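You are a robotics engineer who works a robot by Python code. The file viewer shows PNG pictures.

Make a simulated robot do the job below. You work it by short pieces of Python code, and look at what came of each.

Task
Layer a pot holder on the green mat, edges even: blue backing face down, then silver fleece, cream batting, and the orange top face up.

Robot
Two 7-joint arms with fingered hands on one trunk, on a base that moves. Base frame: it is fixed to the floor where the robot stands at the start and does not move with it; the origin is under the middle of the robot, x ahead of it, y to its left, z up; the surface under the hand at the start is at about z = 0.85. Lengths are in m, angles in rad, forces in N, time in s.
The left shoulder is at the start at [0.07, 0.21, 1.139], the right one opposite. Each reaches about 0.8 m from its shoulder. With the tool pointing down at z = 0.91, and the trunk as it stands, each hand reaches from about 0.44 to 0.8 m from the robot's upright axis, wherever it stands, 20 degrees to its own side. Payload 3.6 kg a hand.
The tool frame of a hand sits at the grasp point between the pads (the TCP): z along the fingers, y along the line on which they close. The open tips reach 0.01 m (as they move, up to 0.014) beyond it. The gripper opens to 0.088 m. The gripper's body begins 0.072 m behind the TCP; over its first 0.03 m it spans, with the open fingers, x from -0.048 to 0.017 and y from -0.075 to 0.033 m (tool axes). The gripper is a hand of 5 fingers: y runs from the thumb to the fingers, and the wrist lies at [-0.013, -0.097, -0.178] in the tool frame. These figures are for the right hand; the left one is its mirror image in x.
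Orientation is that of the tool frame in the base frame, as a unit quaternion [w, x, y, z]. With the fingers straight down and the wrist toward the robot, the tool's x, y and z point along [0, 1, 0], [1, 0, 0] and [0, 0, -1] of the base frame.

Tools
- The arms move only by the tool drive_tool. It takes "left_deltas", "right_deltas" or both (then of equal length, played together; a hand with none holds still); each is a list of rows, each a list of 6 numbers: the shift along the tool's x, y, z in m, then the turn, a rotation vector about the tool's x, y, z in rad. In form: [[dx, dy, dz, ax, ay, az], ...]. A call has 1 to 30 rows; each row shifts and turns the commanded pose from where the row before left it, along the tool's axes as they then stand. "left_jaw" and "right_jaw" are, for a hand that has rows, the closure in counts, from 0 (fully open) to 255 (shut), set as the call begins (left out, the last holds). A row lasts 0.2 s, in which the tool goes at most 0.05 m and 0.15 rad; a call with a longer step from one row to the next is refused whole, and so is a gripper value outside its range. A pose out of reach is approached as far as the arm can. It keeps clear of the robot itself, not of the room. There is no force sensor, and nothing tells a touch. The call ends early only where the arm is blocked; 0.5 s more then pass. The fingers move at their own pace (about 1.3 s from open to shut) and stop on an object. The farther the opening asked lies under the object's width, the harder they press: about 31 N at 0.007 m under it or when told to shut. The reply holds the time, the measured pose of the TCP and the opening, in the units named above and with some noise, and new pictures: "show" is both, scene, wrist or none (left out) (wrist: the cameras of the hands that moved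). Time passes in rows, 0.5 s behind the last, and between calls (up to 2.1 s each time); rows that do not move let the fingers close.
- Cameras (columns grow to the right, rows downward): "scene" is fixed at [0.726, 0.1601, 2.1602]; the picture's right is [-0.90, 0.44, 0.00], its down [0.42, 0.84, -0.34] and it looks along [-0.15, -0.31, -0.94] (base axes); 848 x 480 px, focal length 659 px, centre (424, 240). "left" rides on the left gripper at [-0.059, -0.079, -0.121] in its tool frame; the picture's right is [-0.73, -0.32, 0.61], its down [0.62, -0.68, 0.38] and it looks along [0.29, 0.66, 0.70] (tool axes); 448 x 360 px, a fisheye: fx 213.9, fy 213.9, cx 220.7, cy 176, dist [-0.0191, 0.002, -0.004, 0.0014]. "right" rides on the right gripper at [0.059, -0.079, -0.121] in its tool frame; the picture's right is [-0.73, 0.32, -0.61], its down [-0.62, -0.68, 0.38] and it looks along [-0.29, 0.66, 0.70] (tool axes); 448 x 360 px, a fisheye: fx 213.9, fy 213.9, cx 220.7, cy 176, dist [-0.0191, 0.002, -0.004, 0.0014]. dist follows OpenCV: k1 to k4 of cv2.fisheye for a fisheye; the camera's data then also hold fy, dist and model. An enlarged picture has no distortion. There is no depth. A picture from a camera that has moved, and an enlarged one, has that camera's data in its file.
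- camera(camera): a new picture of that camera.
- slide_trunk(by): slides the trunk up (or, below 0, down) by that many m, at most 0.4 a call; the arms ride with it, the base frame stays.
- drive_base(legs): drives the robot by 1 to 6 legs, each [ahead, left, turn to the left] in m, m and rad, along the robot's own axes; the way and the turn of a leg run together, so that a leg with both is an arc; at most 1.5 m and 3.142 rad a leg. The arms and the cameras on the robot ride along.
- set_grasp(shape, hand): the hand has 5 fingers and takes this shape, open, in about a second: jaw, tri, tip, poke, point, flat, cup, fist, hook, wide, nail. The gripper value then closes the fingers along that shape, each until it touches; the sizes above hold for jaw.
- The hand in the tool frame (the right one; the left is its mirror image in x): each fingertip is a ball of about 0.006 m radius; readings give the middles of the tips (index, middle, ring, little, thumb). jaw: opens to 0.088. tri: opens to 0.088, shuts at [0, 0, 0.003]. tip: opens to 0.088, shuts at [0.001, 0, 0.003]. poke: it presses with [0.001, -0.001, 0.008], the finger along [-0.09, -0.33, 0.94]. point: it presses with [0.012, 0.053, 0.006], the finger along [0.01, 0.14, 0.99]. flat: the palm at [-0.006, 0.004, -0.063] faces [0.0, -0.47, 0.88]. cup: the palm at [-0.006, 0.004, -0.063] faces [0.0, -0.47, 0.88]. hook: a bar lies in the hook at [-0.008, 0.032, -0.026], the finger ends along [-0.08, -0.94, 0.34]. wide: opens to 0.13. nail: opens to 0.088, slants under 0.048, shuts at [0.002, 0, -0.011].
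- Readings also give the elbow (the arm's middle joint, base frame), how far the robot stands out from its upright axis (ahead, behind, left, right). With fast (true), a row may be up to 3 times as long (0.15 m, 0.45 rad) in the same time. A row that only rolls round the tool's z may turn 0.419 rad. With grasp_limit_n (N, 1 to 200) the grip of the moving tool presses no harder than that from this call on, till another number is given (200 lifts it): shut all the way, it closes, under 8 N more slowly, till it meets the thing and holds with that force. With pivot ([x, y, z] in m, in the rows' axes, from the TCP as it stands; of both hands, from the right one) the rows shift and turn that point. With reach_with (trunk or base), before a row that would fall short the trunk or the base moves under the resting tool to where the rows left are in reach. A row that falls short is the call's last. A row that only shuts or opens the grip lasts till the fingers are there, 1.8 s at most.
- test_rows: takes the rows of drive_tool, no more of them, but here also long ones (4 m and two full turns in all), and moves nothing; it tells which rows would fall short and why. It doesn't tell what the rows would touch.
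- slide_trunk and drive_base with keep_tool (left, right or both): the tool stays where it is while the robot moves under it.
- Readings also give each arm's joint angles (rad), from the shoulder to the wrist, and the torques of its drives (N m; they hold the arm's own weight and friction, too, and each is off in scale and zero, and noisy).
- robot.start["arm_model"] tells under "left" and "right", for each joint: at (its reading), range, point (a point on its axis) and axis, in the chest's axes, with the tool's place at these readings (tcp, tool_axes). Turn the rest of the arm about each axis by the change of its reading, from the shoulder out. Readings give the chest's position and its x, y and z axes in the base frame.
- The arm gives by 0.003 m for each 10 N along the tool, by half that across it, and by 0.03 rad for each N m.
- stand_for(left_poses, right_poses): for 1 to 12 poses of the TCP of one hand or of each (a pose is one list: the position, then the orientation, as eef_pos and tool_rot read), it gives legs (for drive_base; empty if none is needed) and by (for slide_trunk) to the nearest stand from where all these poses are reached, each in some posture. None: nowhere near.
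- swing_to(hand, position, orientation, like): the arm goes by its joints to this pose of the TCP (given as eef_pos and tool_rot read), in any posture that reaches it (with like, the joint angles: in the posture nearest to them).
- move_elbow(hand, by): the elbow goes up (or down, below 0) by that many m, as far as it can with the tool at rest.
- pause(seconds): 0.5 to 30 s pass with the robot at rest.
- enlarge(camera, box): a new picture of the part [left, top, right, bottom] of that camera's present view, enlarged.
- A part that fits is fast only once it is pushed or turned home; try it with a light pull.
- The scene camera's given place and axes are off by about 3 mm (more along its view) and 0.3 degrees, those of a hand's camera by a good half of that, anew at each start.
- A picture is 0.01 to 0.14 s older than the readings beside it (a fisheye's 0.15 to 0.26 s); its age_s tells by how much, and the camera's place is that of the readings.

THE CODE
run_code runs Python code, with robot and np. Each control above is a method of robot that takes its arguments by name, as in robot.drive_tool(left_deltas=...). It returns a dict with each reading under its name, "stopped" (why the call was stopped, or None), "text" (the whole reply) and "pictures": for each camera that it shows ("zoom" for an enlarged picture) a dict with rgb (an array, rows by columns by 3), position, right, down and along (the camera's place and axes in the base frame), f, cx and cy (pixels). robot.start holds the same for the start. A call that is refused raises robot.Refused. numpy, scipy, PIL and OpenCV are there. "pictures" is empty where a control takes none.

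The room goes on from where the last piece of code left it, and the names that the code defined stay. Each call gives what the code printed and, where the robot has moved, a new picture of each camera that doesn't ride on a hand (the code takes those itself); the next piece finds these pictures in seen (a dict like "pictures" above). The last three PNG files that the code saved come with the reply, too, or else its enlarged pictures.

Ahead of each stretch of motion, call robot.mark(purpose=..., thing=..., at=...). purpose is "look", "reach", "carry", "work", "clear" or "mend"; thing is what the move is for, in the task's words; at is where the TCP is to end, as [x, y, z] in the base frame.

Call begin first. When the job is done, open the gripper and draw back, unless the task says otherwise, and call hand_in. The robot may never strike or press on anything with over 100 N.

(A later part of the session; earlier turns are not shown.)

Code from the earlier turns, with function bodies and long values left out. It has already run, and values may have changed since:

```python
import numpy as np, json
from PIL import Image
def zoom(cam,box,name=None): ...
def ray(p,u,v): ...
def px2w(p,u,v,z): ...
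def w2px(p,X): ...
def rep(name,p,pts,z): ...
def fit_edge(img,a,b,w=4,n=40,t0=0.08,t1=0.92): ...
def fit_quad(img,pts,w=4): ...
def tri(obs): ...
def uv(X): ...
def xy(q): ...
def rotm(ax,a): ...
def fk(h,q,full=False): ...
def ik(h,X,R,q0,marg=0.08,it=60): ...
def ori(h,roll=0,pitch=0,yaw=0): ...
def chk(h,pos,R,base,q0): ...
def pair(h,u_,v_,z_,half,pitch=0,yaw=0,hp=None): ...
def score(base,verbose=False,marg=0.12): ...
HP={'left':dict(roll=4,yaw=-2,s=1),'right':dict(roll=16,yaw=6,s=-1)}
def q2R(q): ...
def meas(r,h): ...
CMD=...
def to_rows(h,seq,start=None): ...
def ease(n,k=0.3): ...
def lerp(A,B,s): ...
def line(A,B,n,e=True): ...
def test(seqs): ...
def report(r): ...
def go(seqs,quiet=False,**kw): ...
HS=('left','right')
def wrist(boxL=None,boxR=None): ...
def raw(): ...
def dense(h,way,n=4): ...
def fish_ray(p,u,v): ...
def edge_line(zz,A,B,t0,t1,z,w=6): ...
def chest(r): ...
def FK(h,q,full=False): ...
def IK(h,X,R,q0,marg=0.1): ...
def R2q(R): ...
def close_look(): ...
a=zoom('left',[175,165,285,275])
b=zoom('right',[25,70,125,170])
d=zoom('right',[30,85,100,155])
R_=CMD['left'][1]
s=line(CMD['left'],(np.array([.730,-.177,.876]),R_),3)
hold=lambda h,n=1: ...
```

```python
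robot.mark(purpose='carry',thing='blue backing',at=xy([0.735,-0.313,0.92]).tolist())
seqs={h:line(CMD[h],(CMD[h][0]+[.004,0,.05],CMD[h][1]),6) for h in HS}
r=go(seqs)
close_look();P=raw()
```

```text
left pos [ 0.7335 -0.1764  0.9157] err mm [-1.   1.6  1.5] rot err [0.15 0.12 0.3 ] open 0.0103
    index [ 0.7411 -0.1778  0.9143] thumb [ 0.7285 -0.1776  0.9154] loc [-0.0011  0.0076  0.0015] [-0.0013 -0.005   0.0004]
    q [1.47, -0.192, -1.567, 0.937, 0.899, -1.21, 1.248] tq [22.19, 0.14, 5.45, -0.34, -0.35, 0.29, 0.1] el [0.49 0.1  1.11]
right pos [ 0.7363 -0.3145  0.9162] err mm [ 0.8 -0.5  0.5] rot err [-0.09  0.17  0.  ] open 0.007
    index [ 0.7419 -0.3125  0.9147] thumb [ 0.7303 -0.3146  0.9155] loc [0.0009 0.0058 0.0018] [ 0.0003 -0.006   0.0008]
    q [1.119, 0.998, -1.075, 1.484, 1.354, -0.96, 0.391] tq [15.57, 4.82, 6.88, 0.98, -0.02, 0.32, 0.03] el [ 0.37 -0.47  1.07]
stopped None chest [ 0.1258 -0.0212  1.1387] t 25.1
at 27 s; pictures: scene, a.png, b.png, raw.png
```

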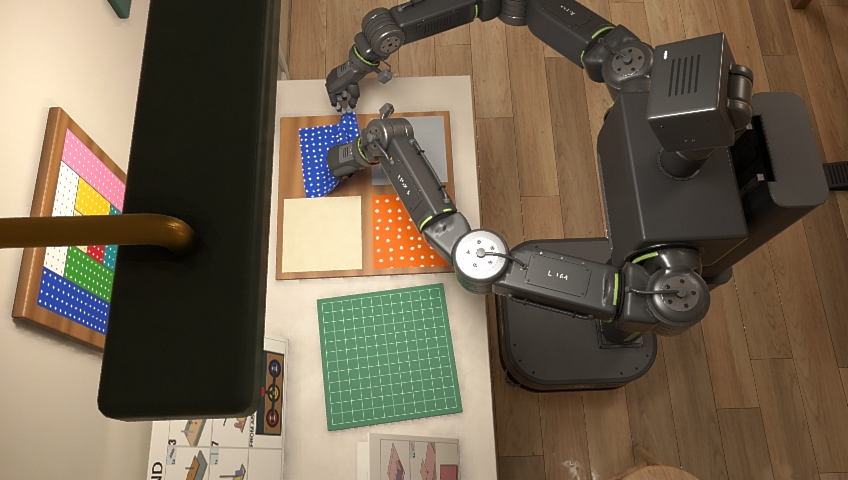

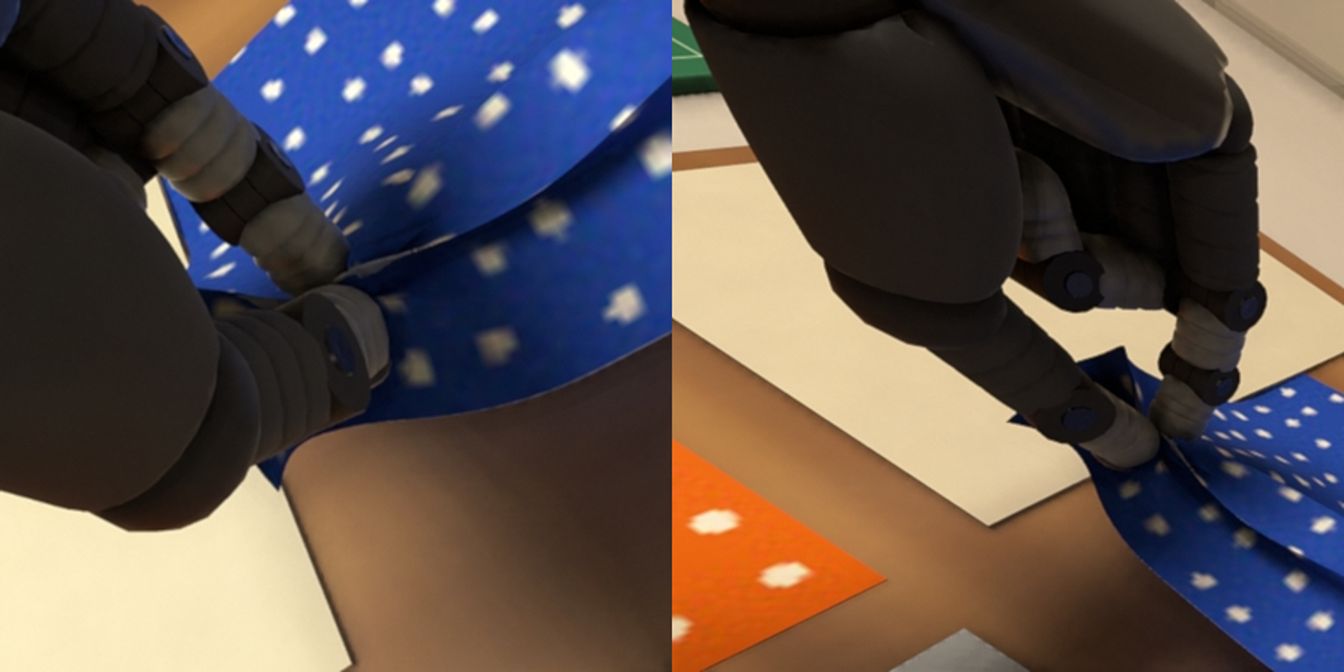

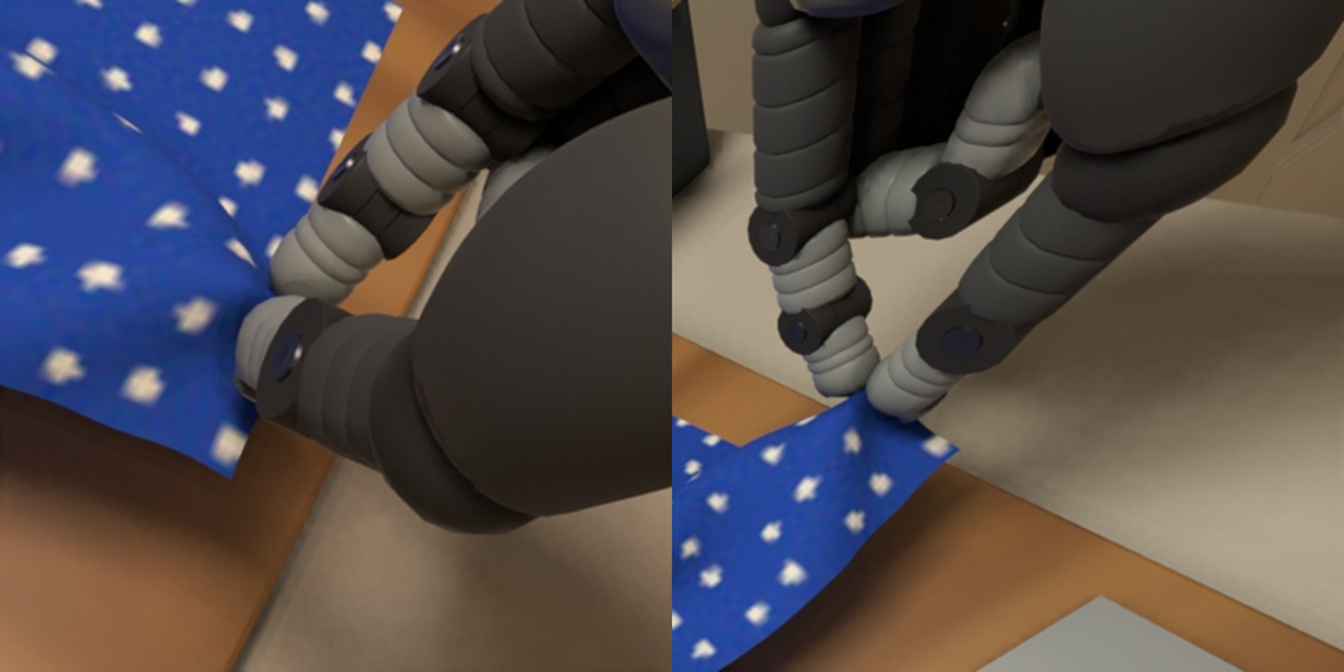

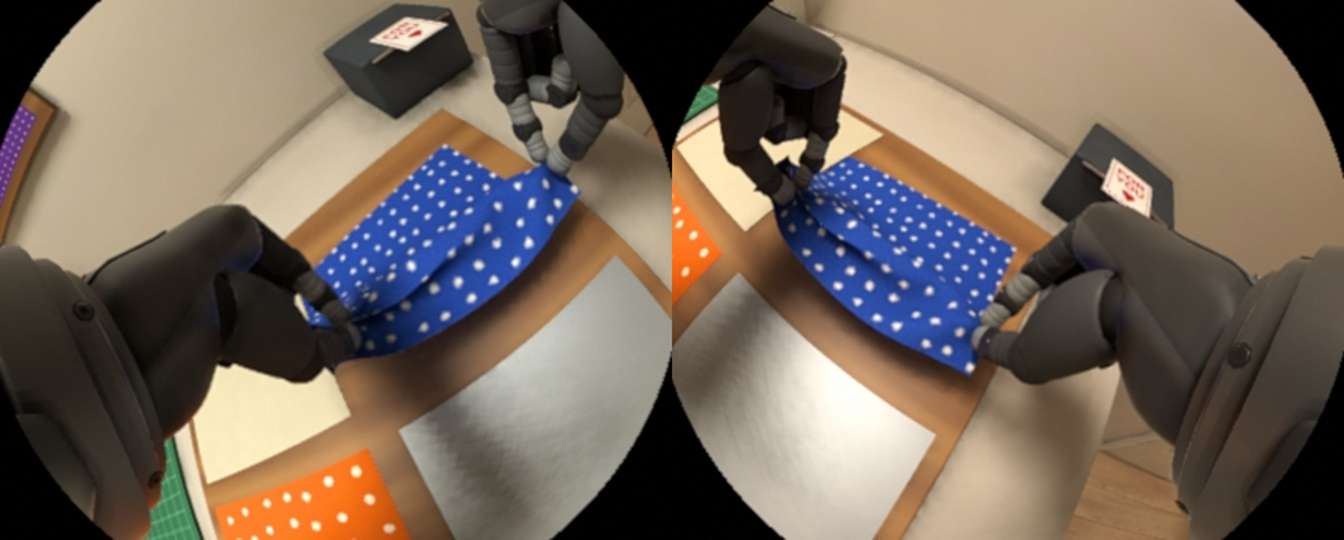

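```python
from scipy.interpolate import PchipInterpolator
def spline(way,n,k=0.25):
    W=np.array(way,float);d=np.r_[0,np.cumsum(np.linalg.norm(np.diff(W[:,:3],axis=0),axis=1)+0.001*np.abs(np.diff(W[:,4:],axis=0)).sum(1))];f=PchipInterpolator(d/d[-1],W)
    return [tuple(f(s)) for s in ease(n,k)]
def pseq(ws,off=None):
    out={}
    for h in HS:
        out[h]=[]
        for w in ws:
            X,R=pair(h,*w)
            if off: X=X+off[h]
            out[h].append((X,R))
    return out
print(CMD['left'][0],CMD['right'][0])
w0=(.735,-.246,.915,.068,0,0)
way=[w0,(.74,-.246,.99,.069,0,0),(.72,-.22,1.05,.069,0,0.5),(.63,-.03,1.06,.069,0,3),(.565,.13,1.05,.069,-3,5),(.548,.168,1.035,.069,-5,5.3)]
seqs=pseq(spline(way,24))
print(max(np.linalg.norm(x[:3]) for h in HS for x in to_rows(h,seqs[h])))
t=test(seqs)
```

```text
[ 0.7345 -0.178   0.9142] [ 0.7355 -0.314   0.9157]
0.034713028406969056
every row is in reach
left fingertips at the last pose, as now bent (base frame): [[0.597, -0.004, 1.033], [0.597, 0.009, 1.084], [0.601, 0.023, 1.089], [0.605, 0.033, 1.094], [0.586, 0.001, 1.035]]
right fingertips at the last pose, as now bent (base frame): [[0.554, -0.132, 1.034], [0.544, -0.151, 1.077], [0.539, -0.166, 1.079], [0.536, -0.176, 1.081], [0.542, -0.131, 1.035]]
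at 28 s; pictures: scene
```

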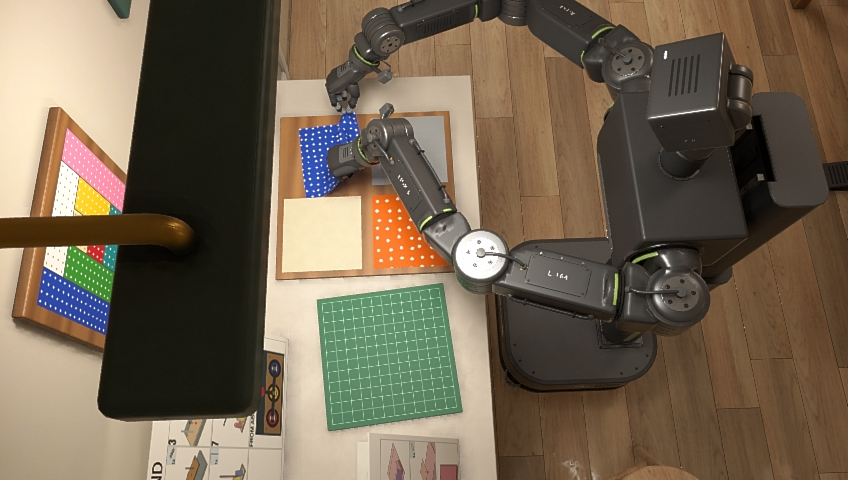

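```python
extra=pseq([(.64,.176,.96,.069,-12,5.3),(.715,.183,.868,.069,-20,5.3),(.73,.183,.92,.069,-10,5.3),(.6,0,.95,.069,0,0),(.545,-.2455,.9,.069,0,0),(.545,-.2455,.868,.069,0,0)])
t=test({h:seqs[h]+extra[h] for h in HS})
if t.get('every row is in reach') is not None:
    robot.mark(purpose='carry',thing='blue backing',at=xy(seqs['right'][-1][0]).tolist())
    r=go(seqs);P=raw();s=zoom('scene',[300,240,540,440],'c.png')
```

```text
every row is in reach
left fingertips at the last pose, as now bent (base frame): [[0.434, -0.384, 0.867], [0.431, -0.37, 0.918], [0.435, -0.356, 0.923], [0.44, -0.347, 0.927], [0.423, -0.379, 0.868]]
right fingertips at the last pose, as now bent (base frame): [[0.379, -0.508, 0.867], [0.364, -0.525, 0.91], [0.357, -0.539, 0.912], [0.353, -0.549, 0.914], [0.367, -0.505, 0.868]]
left pos [0.5409 0.2364 1.036 ] err mm [-0.7 -0.3  1. ] rot err [-0.33  0.19 -0.08] open 0.0097
    index [0.5484 0.2356 1.0339] thumb [0.536  0.2348 1.0362] loc [-0.0011  0.0076  0.0015] [-0.0013 -0.005   0.0004]
    q [2.339, 1.335, -2.075, 2.351, 1.403, -1.297, 1.117] tq [8.8, -7.87, 6.01, -2.32, -0.3, 0.44, 0.13] el [0.27 0.48 1.2 ]
right pos [0.5542 0.0994 1.0356] err mm [-0.2  0.1  0.6] rot err [-0.03 -0.03 -0.11] open 0.0001
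    index [0.5569 0.103  1.0333] thumb [0.5497 0.0988 1.0334] loc [0.0023 0.0035 0.0028] [-0.0005 -0.0044  0.0025]
    q [1.866, 0.23, -1.62, 1.916, 1.274, -1.222, 1.705] tq [15.29, 1.76, 6.67, -1.1, -0.43, 0.03, 0.01] el [ 0.48 -0.27  1.23]
stopped None chest [ 0.1245 -0.0168  1.1377] t 33.8
at 35 s; pictures: scene, raw.png, c.png
```

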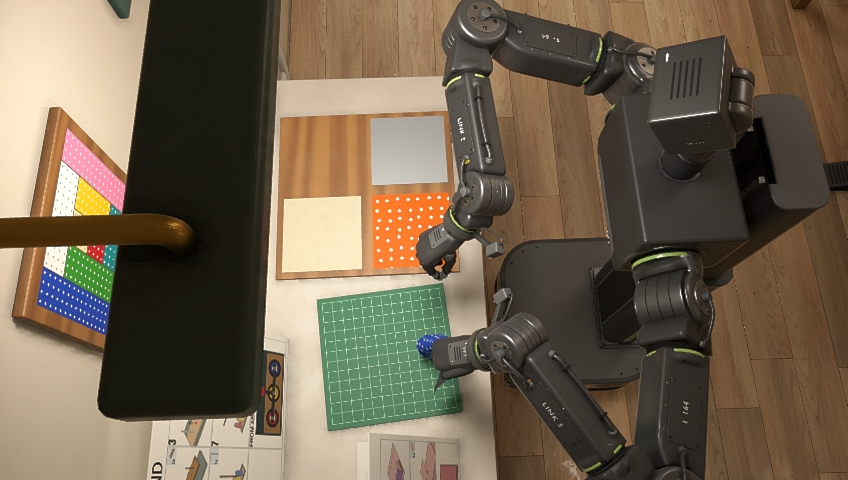

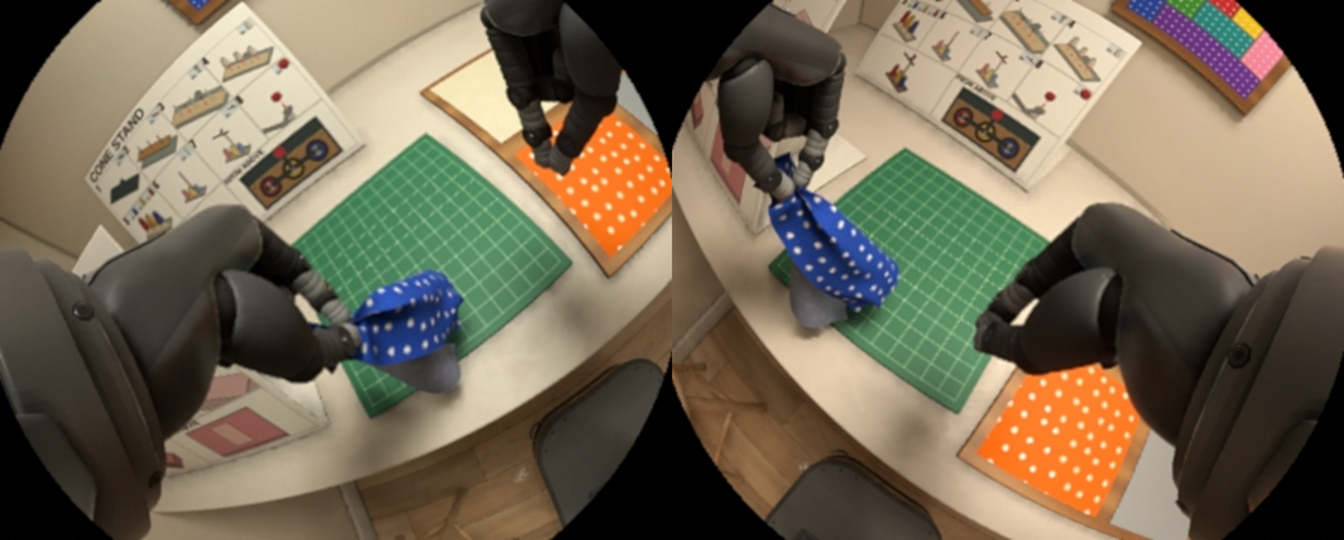

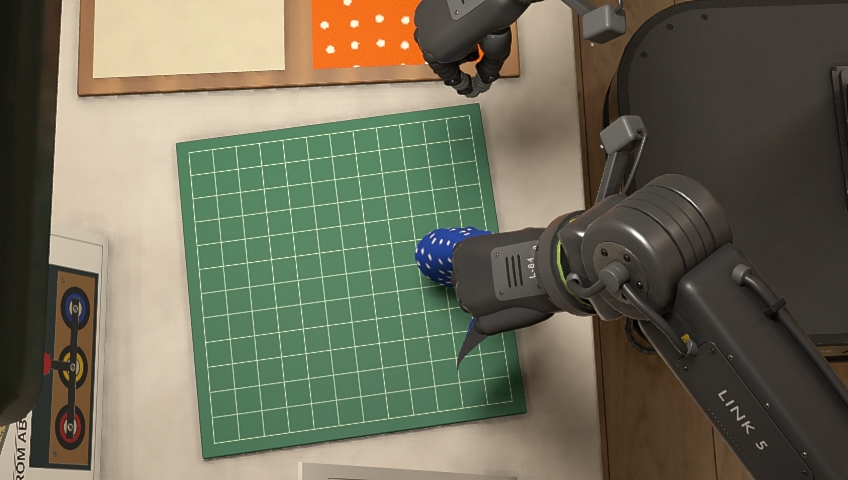

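```python
a=zoom('left',[200,160,330,290]);b=zoom('right',[40,95,175,230])
Image.fromarray(np.hstack([a['rgb'],b['rgb']])).resize((1536,768),Image.BICUBIC).save('a.png')
s=zoom('scene',[400,315,490,400],'c.png')
print({k:v for k,v in a.items() if k!='rgb'},{k:v for k,v in b.items() if k!='rgb'})
```

```text
{'position': array([ 0.5106, -0.0235,  1.1669]), 'right': array([-0.6173, -0.5918, -0.5184]), 'down': array([-0.463 ,  0.806 , -0.3688]), 'along': array([ 0.6361,  0.0123, -0.7715]), 'f': 596.9, 'cx': 65.3, 'cy': 49.3, 'age_s': 0.193} {'position': array([ 0.4899, -0.0935,  1.173 ]), 'right': array([ 0.1577, -0.9247,  0.3463]), 'down': array([-0.8149, -0.3199, -0.4832]), 'along': array([ 0.5576, -0.2061, -0.8041]), 'f': 431.9, 'cx': 541.8, 'cy': 268.0, 'age_s': 0.19}
at 35 s; pictures: a.png, c.png
```

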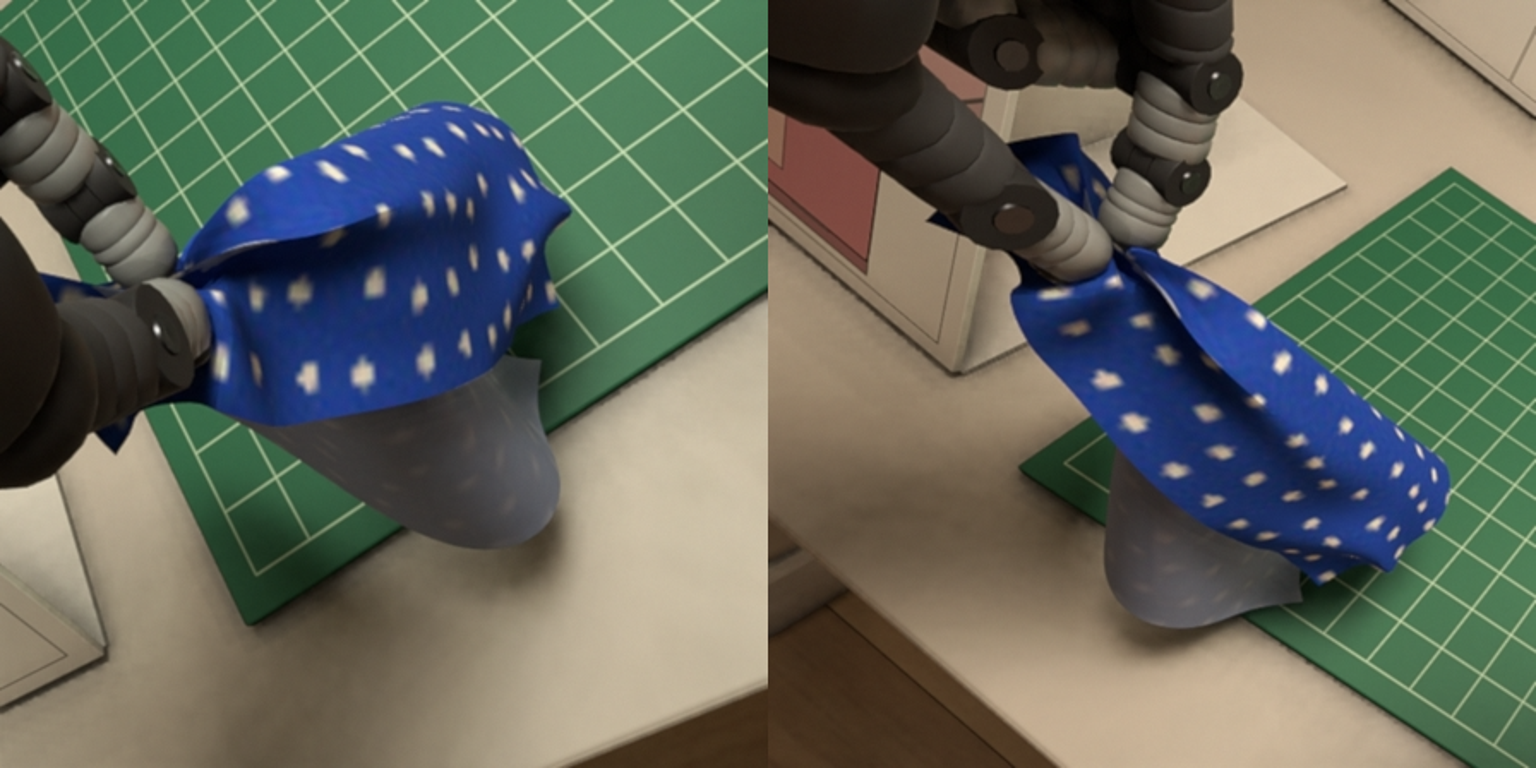

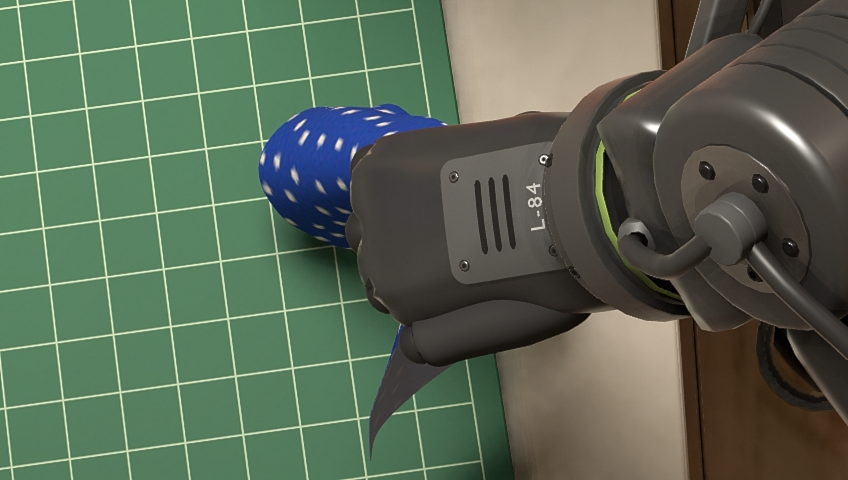

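```python
k=768/448
def t2(pa,pb):
    X,e=tri([(a,np.array(pa)/k),(b,(np.array(pb)-[768,0])/k)]);return uv(X),round(e[0]*1000,1)
for nm,pa,pb in [('NR corner',(557,309),(1318,585)),('FR corner',(540,361),(1301,602)),('kink',(570,211),(1394,570)),('NRdot',(551,293),(1325,576)),
  ('e1',(308,377),(1106,379)),('e2',(363,373),(1133,423)),('e3',(426,360),(1176,469)),('e4',(465,344),(1213,500)),('e5',(492,334),(1238,524)),('e6',(507,317),(1266,536)),
  ('f1',(375,283),(1208,413)),('f2',(420,297),(1220,453)),('f3',(453,281),(1254,479)),('f4',(473,257),(1292,495)),('NL',(116,453),(929,219))]:
    print(nm,*t2(pa,pb))
# silhouette of the near edge: epipolar intersect
EL=np.array([(275,426),(330,420),(400,402),(450,386),(490,370),(510,345),(520,325),(557,309)],float)/k
ER=(np.array([(1020,335),(1060,385),(1110,440),(1160,492),(1210,527),(1250,545),(1280,555),(1318,585)],float)-[768,0])/k
def dens(E,n=300):
    d=np.r_[0,np.cumsum(np.linalg.norm(np.diff(E,axis=0),axis=1))];s=np.linspace(0,d[-1],n);return np.c_[np.interp(s,d,E[:,0]),np.interp(s,d,E[:,1])]
for q in EL:
    best=min((tri([(a,q),(b,w)]) for w in dens(ER)),key=lambda t:t[1][0]);print(uv(best[0]),round(best[1][0]*1000,2))
print(uv(a['position']),uv(b['position']))
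print('FL',[uv(px2w(s,370,462,z)) for z in (.86,.88,.9,.93)])
```

```text
NR corner [0.5426 0.1947 0.9058] 0.0
FR corner [0.5436 0.2079 0.8615] 0.3
kink [0.5606 0.1795 0.9096] 0.6
NRdot [0.5449 0.1936 0.9117] 0.0
e1 [0.526  0.2285 1.0078] 0.0
e2 [0.5248 0.2223 0.9985] 0.2
e3 [0.5256 0.2144 0.9854] 0.1
e4 [0.5283 0.209  0.9722] 0.1
e5 [0.5303 0.205  0.9605] 0.2
e6 [0.5347 0.2019 0.9496] 0.1
f1 [0.5361 0.2129 1.0011] 0.0
f2 [0.5339 0.2093 0.9896] 0.1
f3 [0.5372 0.2043 0.9781] 0.1
f4 [0.5435 0.2    0.9656] 0.1
NL [0.5194 0.2476 1.0423] 0.3
[0.5185 0.233  1.0194] 0.0
[0.519  0.2287 1.006 ] 0.01
[0.5193 0.22   0.9943] 0.01
[0.5194 0.2126 0.9877] 0.01
[0.5249 0.2088 0.961 ] 0.13
[0.5307 0.2046 0.9462] 0.0
[0.5128 0.1947 1.0262] 0.01
[0.5247 0.1917 0.9768] 0.0
[0.4769 0.1839 1.1669] [0.4861 0.1115 1.173 ]
FL [array([0.5715, 0.2906, 0.86  ]), array([0.572 , 0.2929, 0.88  ]), array([0.5724, 0.2951, 0.9   ]), array([0.5731, 0.2986, 0.93  ])]
at 35 s; pictures: none, as the robot has not moved
```

```python
def one(h,u_,v_,z_,pitch=0,yaw=0,roll=None):
    hp=HP[h];return np.array([u_,v_,z_]),rotm([0,0,1],np.radians(yaw))@rotm([0,1,0],-np.radians(pitch))@ori(h,hp['roll'] if roll is None else roll,0,hp['yaw'])
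def spl1(h,way,n,k=0.25):
    W=np.array(way,float);d=np.r_[0,np.cumsum(np.linalg.norm(np.diff(W[:,:3],axis=0),axis=1)+0.001*np.abs(np.diff(W[:,3:],axis=0)).sum(1))];f=PchipInterpolator(d/d[-1],W)
    return [one(h,*f(s)) for s in ease(n,k)]
cp,cR=chest(r);q=np.array(r['left_joint angles'])
wl=[(.5416,.2367,1.035,-5,5.3),(.55,.26,1.052,-2,-6),(.56,.295,1.045,0,-20)]
wl2=[(.56,.295,1.045,0,-20),(.585,.272,1.01,0,-20),(.63,.228,.965,0,-22),(.68,.178,.915,-3,-35),(.712,.148,.872,-8,-50)]
for w in wl+wl2:
    q,e=IK('left',*one('left',*w),q);print(w,q.round(2),round(e,4),FK('left',q,True)[2][[3,5]].round(2).tolist())
sL=spl1('left',wl,10);sR=line(CMD['right'],one('right',.60,-.03,1.0,5,10),10)
sL2=spl1('left',wl2,12)
back=pseq([(.68,.1,.96,.069,0,0),(.6,0,.95,.069,0,0),(.57,-.12,.93,.069,0,0),(.545,-.2455,.9,.069,0,0),(.545,-.2455,.868,.069,0,0)])
t=test({'left':sL+sL2+back['left'],'right':sR+[sR[-1]]*12+back['right']})
```

```text
(0.5416, 0.2367, 1.035, -5, 5.3) [ 2.26  1.32 -2.    2.35  1.39 -1.31  1.13] 0.0 [[0.28, 0.49, 1.19], [0.46, 0.26, 1.22]]
(0.55, 0.26, 1.052, -2, -6) [ 1.78  1.43 -1.44  2.27  1.46 -1.31  0.76] 0.0 [[0.26, 0.49, 1.16], [0.46, 0.3, 1.23]]
(0.56, 0.295, 1.045, 0, -20) [ 1.45  1.51 -1.15  2.14  1.62 -1.19  0.29] 0.0 [[0.24, 0.5, 1.14], [0.48, 0.35, 1.22]]
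(0.56, 0.295, 1.045, 0, -20) [ 1.33  1.51 -1.02  2.14  1.61 -1.2   0.29] 0.0 [[0.24, 0.5, 1.14], [0.48, 0.35, 1.22]]
(0.585, 0.272, 1.01, 0, -20) [ 1.27  1.41 -1.07  2.12  1.48 -1.14  0.36] 0.0 [[0.27, 0.49, 1.13], [0.5, 0.33, 1.19]]
(0.63, 0.228, 0.965, 0, -22) [ 1.28  1.21 -1.21  2.    1.33 -1.07  0.42] 0.0 [[0.32, 0.47, 1.11], [0.55, 0.29, 1.14]]
(0.68, 0.178, 0.915, -3, -35) [ 1.27  0.94 -1.3   1.7   1.41 -1.03  0.12] 0.0 [[0.39, 0.43, 1.08], [0.63, 0.25, 1.1]]
(0.712, 0.148, 0.872, -8, -50) [ 1.27  0.7  -1.33  1.36  1.55 -1.1  -0.3 ] 0.0 [[0.44, 0.37, 1.07], [0.69, 0.22, 1.06]]
every row is in reach
left fingertips at the last pose, as now bent (base frame): [[0.434, -0.384, 0.868], [0.431, -0.37, 0.918], [0.435, -0.356, 0.923], [0.44, -0.347, 0.927], [0.423, -0.379, 0.869]]
right fingertips at the last pose, as now bent (base frame): [[0.376, -0.505, 0.866], [0.365, -0.526, 0.914], [0.358, -0.54, 0.916], [0.354, -0.55, 0.917], [0.369, -0.506, 0.866]]
at 35 s; pictures: scene
```

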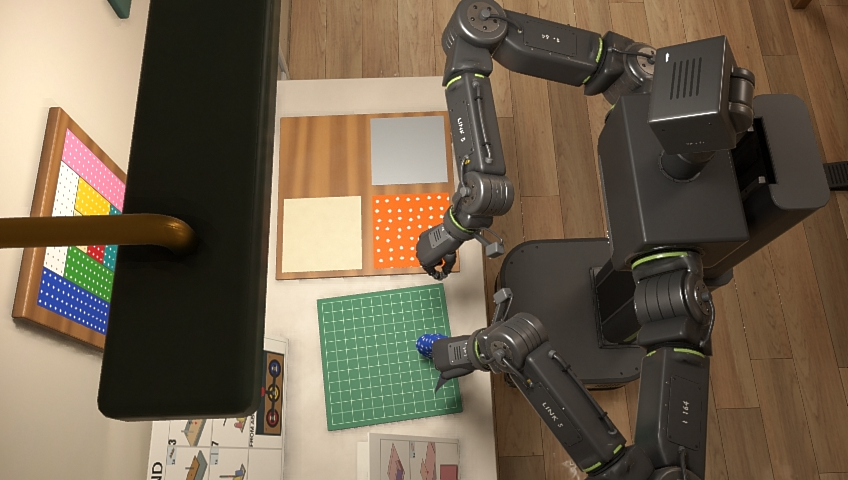

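```python
sR=line(CMD['right'],one('right',.60,.02,1.0,5,45),10)
t=test({'left':sL+sL2+back['left'],'right':sR+[sR[-1]]*12+back['right']})
if t.get('every row is in reach') is not None:
    robot.mark(purpose='carry',thing='blue backing',at=xy(sL[-1][0]).tolist())
    r=go({'left':sL,'right':sR},right_jaw=168);P=raw();s=zoom('scene',[340,290,500,440],'c.png')
```

```text
every row is in reach
left fingertips at the last pose, as now bent (base frame): [[0.434, -0.384, 0.868], [0.431, -0.37, 0.918], [0.435, -0.356, 0.923], [0.44, -0.347, 0.927], [0.423, -0.379, 0.869]]
right fingertips at the last pose, as now bent (base frame): [[0.376, -0.505, 0.866], [0.365, -0.526, 0.914], [0.358, -0.54, 0.916], [0.354, -0.55, 0.917], [0.369, -0.506, 0.867]]
left pos [0.5607 0.2965 1.0452] err mm [0.7 1.5 0.2] rot err [-0.28 -0.18  0.03] open 0.0097
    index [0.5673 0.2925 1.0438] thumb [0.5556 0.2971 1.0449] loc [-0.0011  0.0076  0.0015] [-0.0013 -0.005   0.0004]
    q [2.311, 1.529, -2.028, 2.135, 1.653, -1.145, 0.272] tq [7.77, -8.57, 7.05, -1.89, -0.04, 0.61, 0.07] el [0.23 0.5  1.15]
right pos [0.5982 0.0202 0.9999] err mm [-1.8  0.2 -0.1] rot err [-0.16  0.18  0.17] open 0.029
    index [0.6111 0.0378 0.9984] thumb [0.5839 0.0038 0.9948] loc [0.     0.0216 0.0034] [-0.0001 -0.0221  0.0034]
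    q [1.677, 0.588, -1.627, 1.866, 1.59, -0.777, 0.489] tq [16.2, 0.65, 7.46, -0.53, -0.02, 0.33, 0.02] el [ 0.46 -0.38  1.16]
stopped None chest [ 0.1246 -0.0171  1.1362] t 37.6
at 38 s; pictures: scene, raw.png, c.png
```

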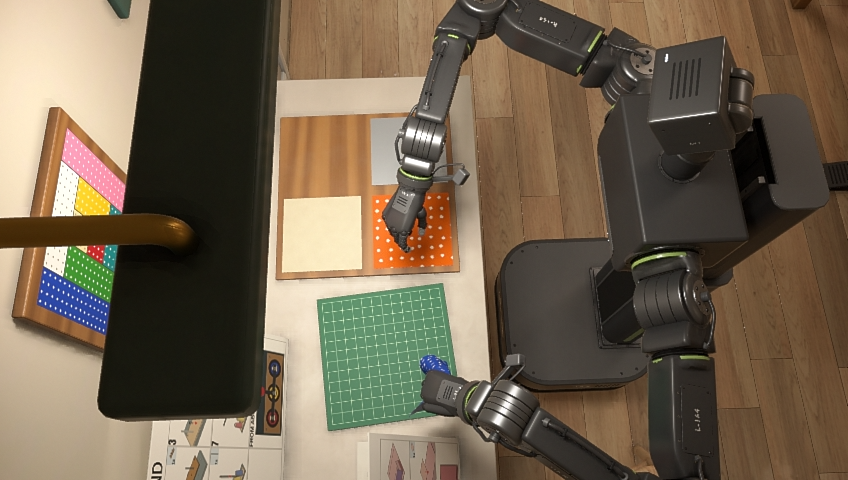

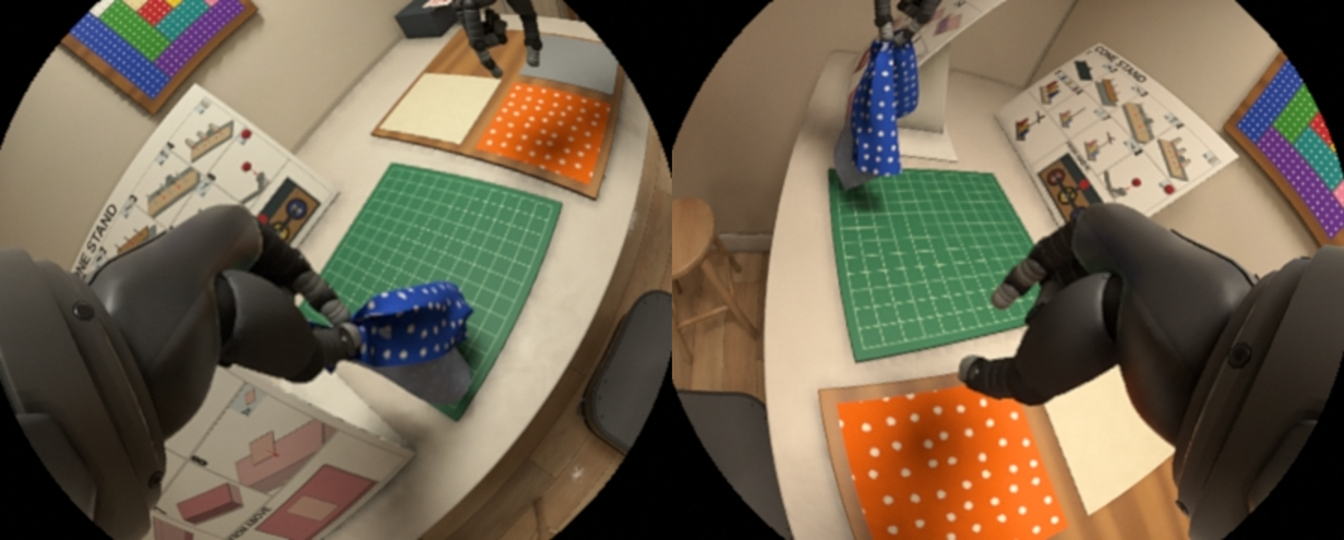

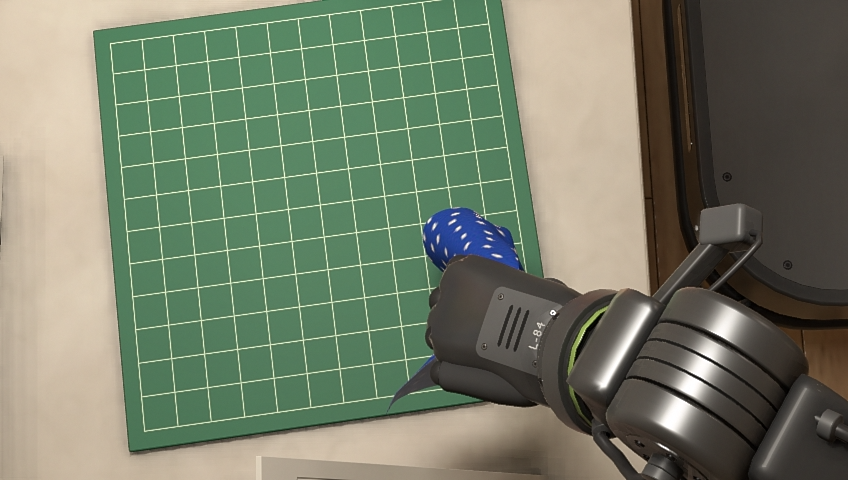

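```python
a=zoom('left',[215,165,335,285]);b=zoom('right',[80,15,200,135])
Image.fromarray(np.hstack([a['rgb'],b['rgb']])).resize((1536,768),Image.BICUBIC).save('a.png')
```

```text
at 38 s; pictures: a.png
```

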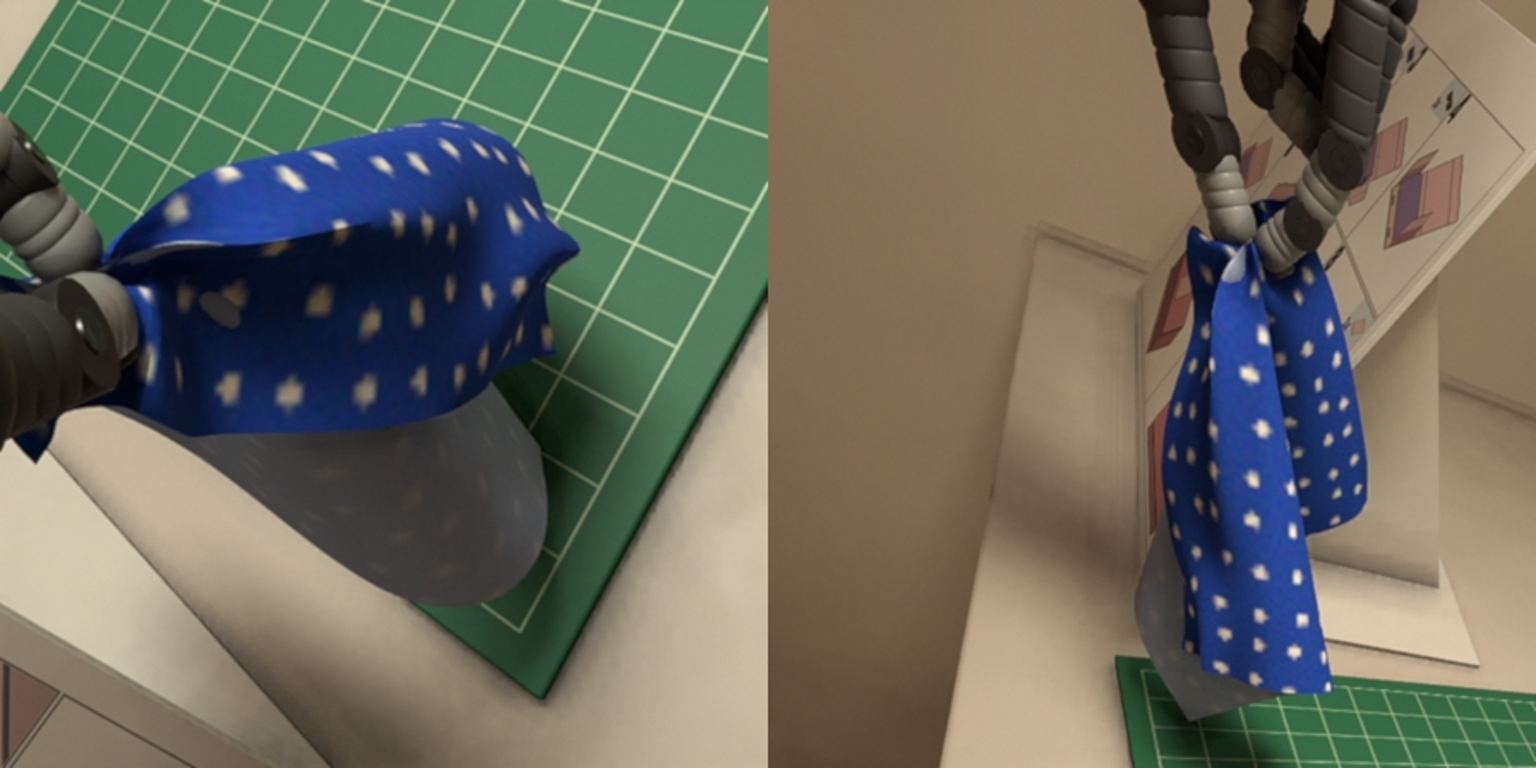

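```python
print('FR',*t2((543,450),(1193,720)),'NR',*t2((555,355),(1183,650)))
wl2=[(.56,.295,1.045,0,-20),(.572,.287,1.028,0,-20),(.605,.256,1.003,0,-21),(.645,.216,.962,0,-25)]
r=go({'left':spl1('left',wl2,10)});P=raw();s=zoom('scene',[330,290,490,440],'c.png')
a=zoom('left',[200,140,380,320]);b=zoom('right',[90,15,230,155])
Image.fromarray(np.hstack([a['rgb'],b['rgb']])).resize((1536,768),Image.BICUBIC).save('a.png')
```

```text
FR [0.5496 0.2757 0.8568] 1.5 NR [0.5441 0.2581 0.9087] 0.4
left pos [0.6452 0.2161 0.9632] err mm [0.2 0.1 1.2] rot err [-0.2  -0.16  0.14] open 0.0097
    index [0.6514 0.2116 0.9618] thumb [0.6401 0.2172 0.9629] loc [-0.0011  0.0076  0.0015] [-0.0013 -0.005   0.0004]
    q [2.028, 1.124, -2.136, 1.944, 1.52, -0.728, 0.407] tq [13.46, -4.85, 7.44, -2.23, -0.09, 0.67, 0.12] el [0.34 0.46 1.2 ]
right pos [0.5983 0.0201 1.0003] err mm [-1.7  0.1  0.3] rot err [0.08 0.26 0.16] open 0.029
    index [0.6112 0.0376 0.9989] thumb [0.584  0.0036 0.9951] loc [0.     0.0216 0.0034] [-0.0001 -0.0221  0.0034]
    q [1.672, 0.588, -1.632, 1.868, 1.578, -0.77, 0.492] tq [16.33, 0.02, 7.16, -0.48, -0.05, 0.34, -0.01] el [ 0.46 -0.37  1.17]
stopped None chest [ 0.1256 -0.018   1.1419] t 40.6
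at 41 s; pictures: scene, raw.png, c.png, a.png
```

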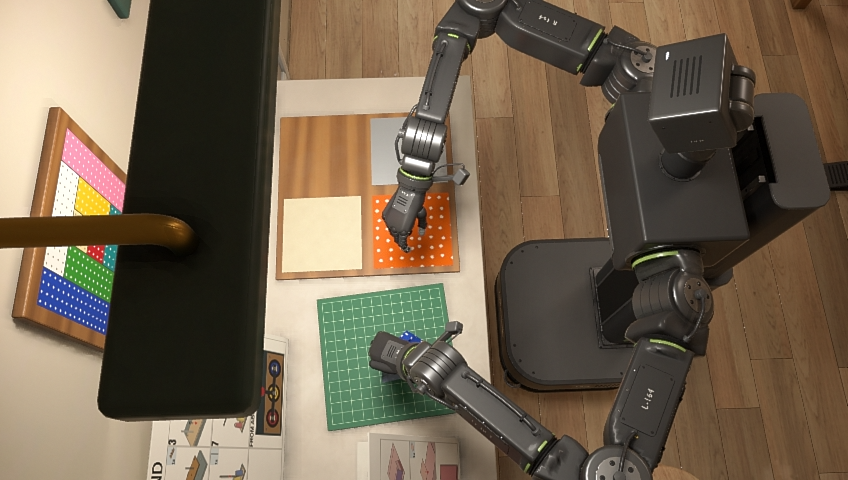

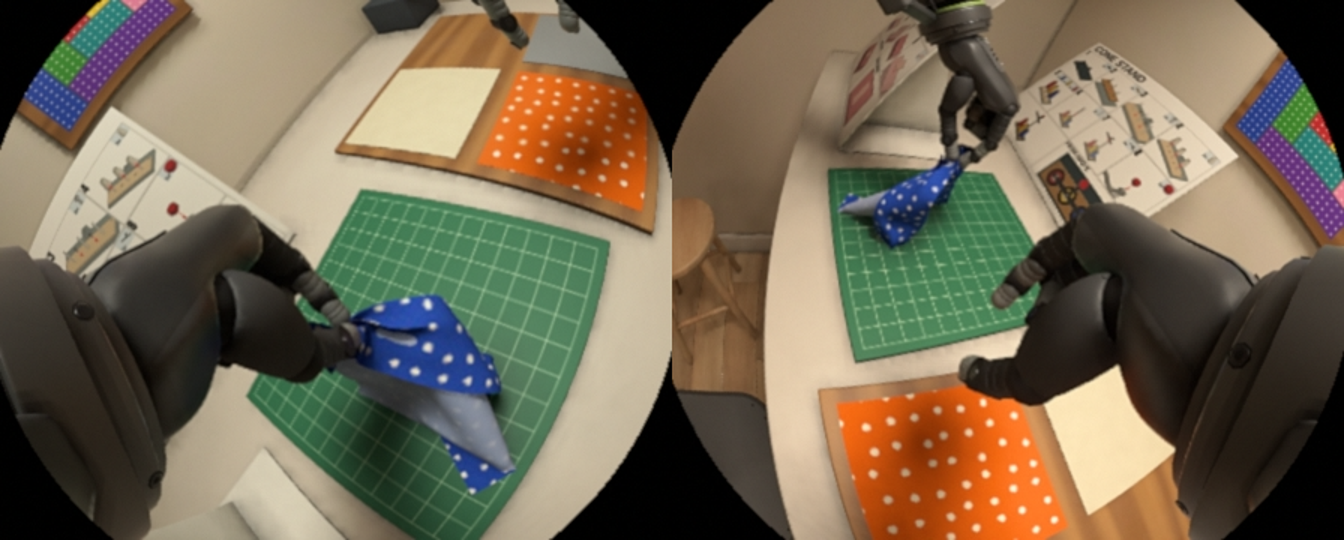

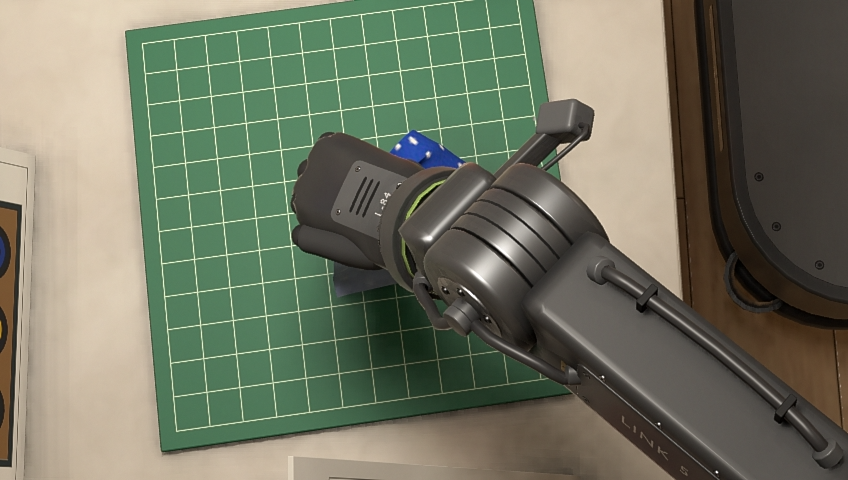

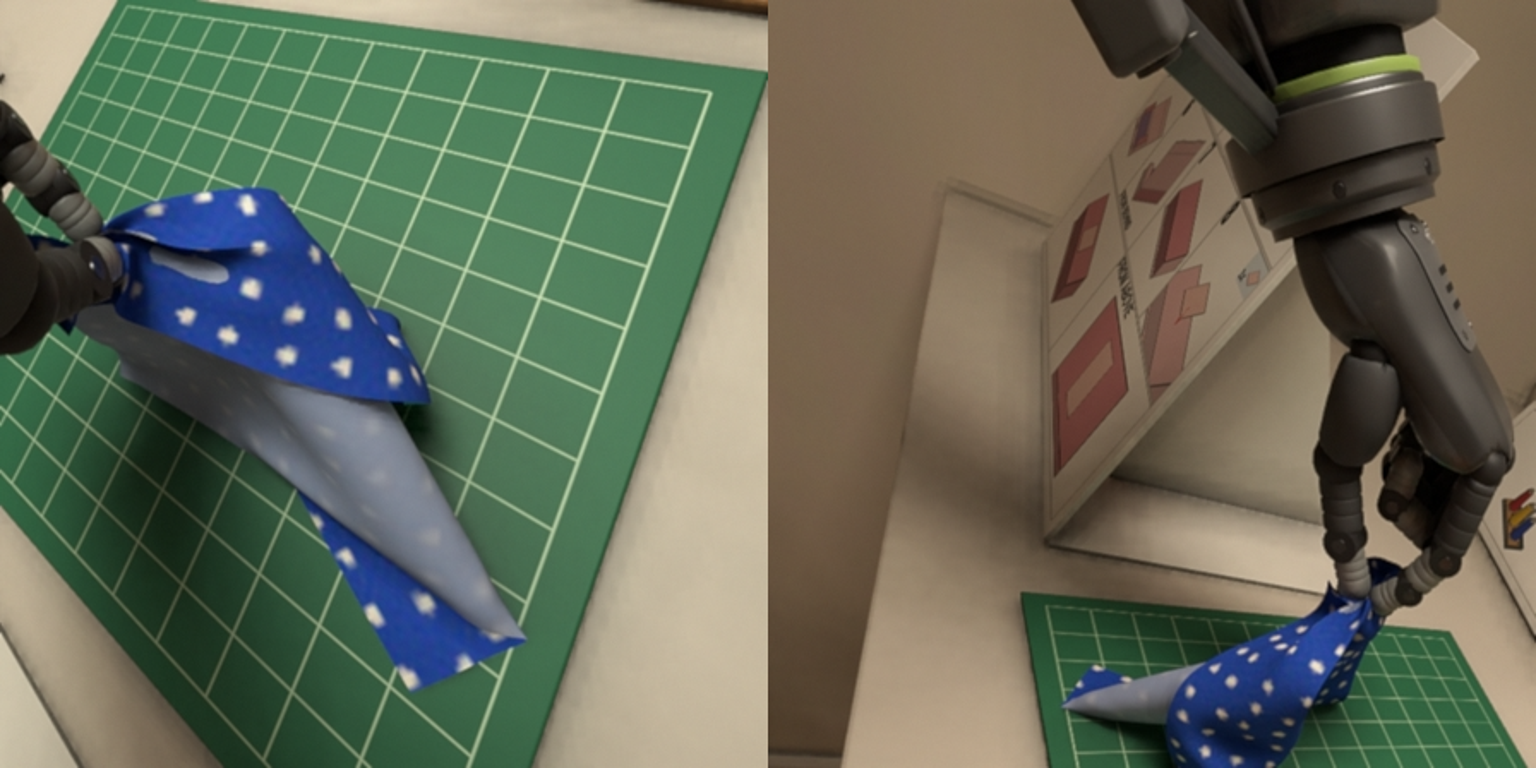

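```python
a=zoom('left',[245,185,345,285]);b=zoom('right',[120,95,200,175])
Image.fromarray(np.hstack([a['rgb'],b['rgb']])).resize((1536,768),Image.BICUBIC).save('a.png')
print(uv(a['position']),uv(b['position']))
```

```text
[0.5525 0.2079 1.0877] [ 0.5258 -0.0334  1.1241]
at 41 s; pictures: a.png
```

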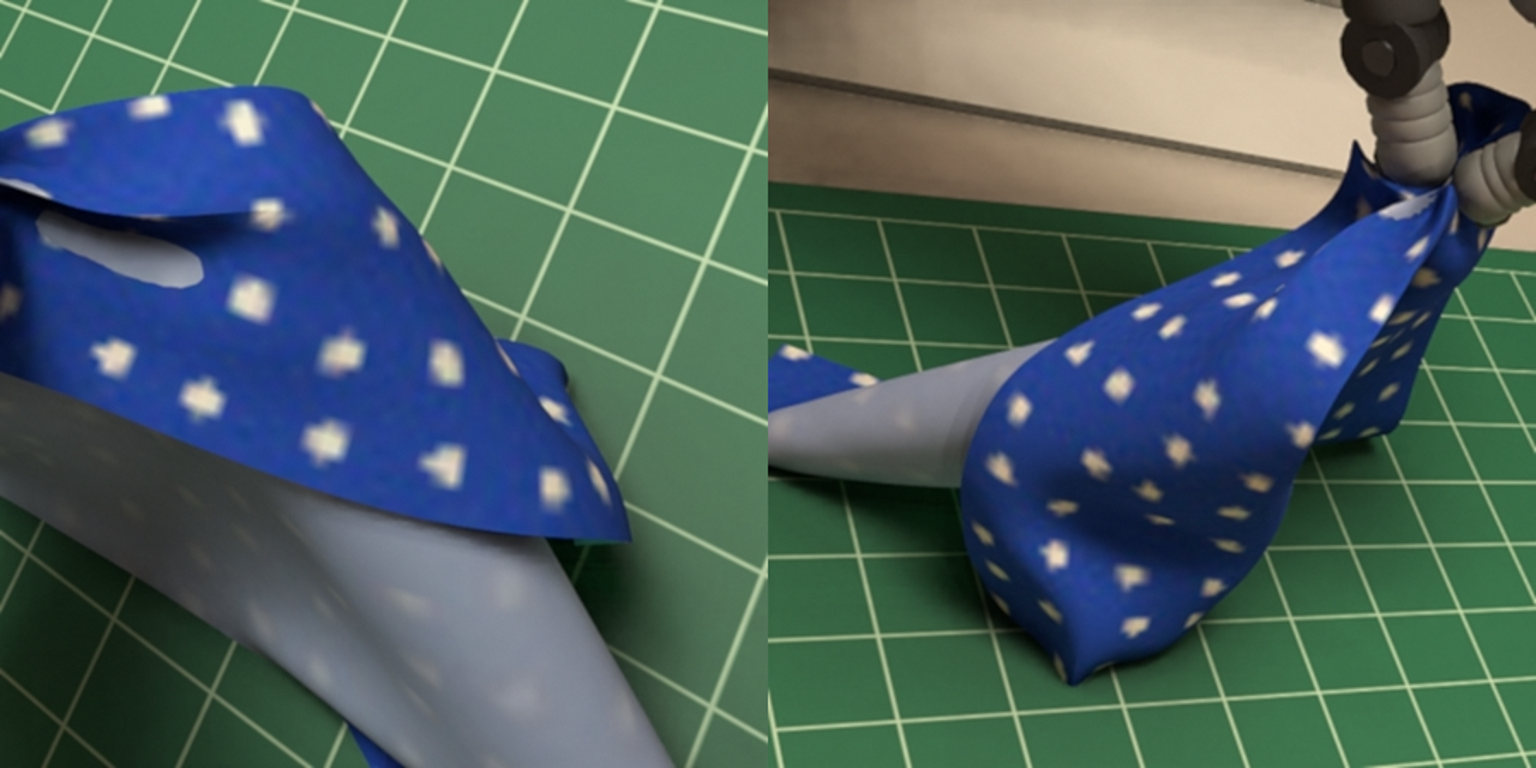

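```python
s=zoom('scene',[360,320,450,400],'c.png')
a=zoom('left',[200,190,300,290]);b=zoom('right',[150,90,210,150])
Image.fromarray(np.hstack([a['rgb'],b['rgb']])).resize((1536,768),Image.BICUBIC).save('a.png')
s0=zoom('scene',[330,290,490,440])
print([uv(px2w(s0,336,297,z)) for z in (.854,.87,.89)])
```

```text
[array([0.6734, 0.2585, 0.854 ]), array([0.6725, 0.2607, 0.87  ]), array([0.6713, 0.2635, 0.89  ])]
at 41 s; pictures: c.png, a.png
```

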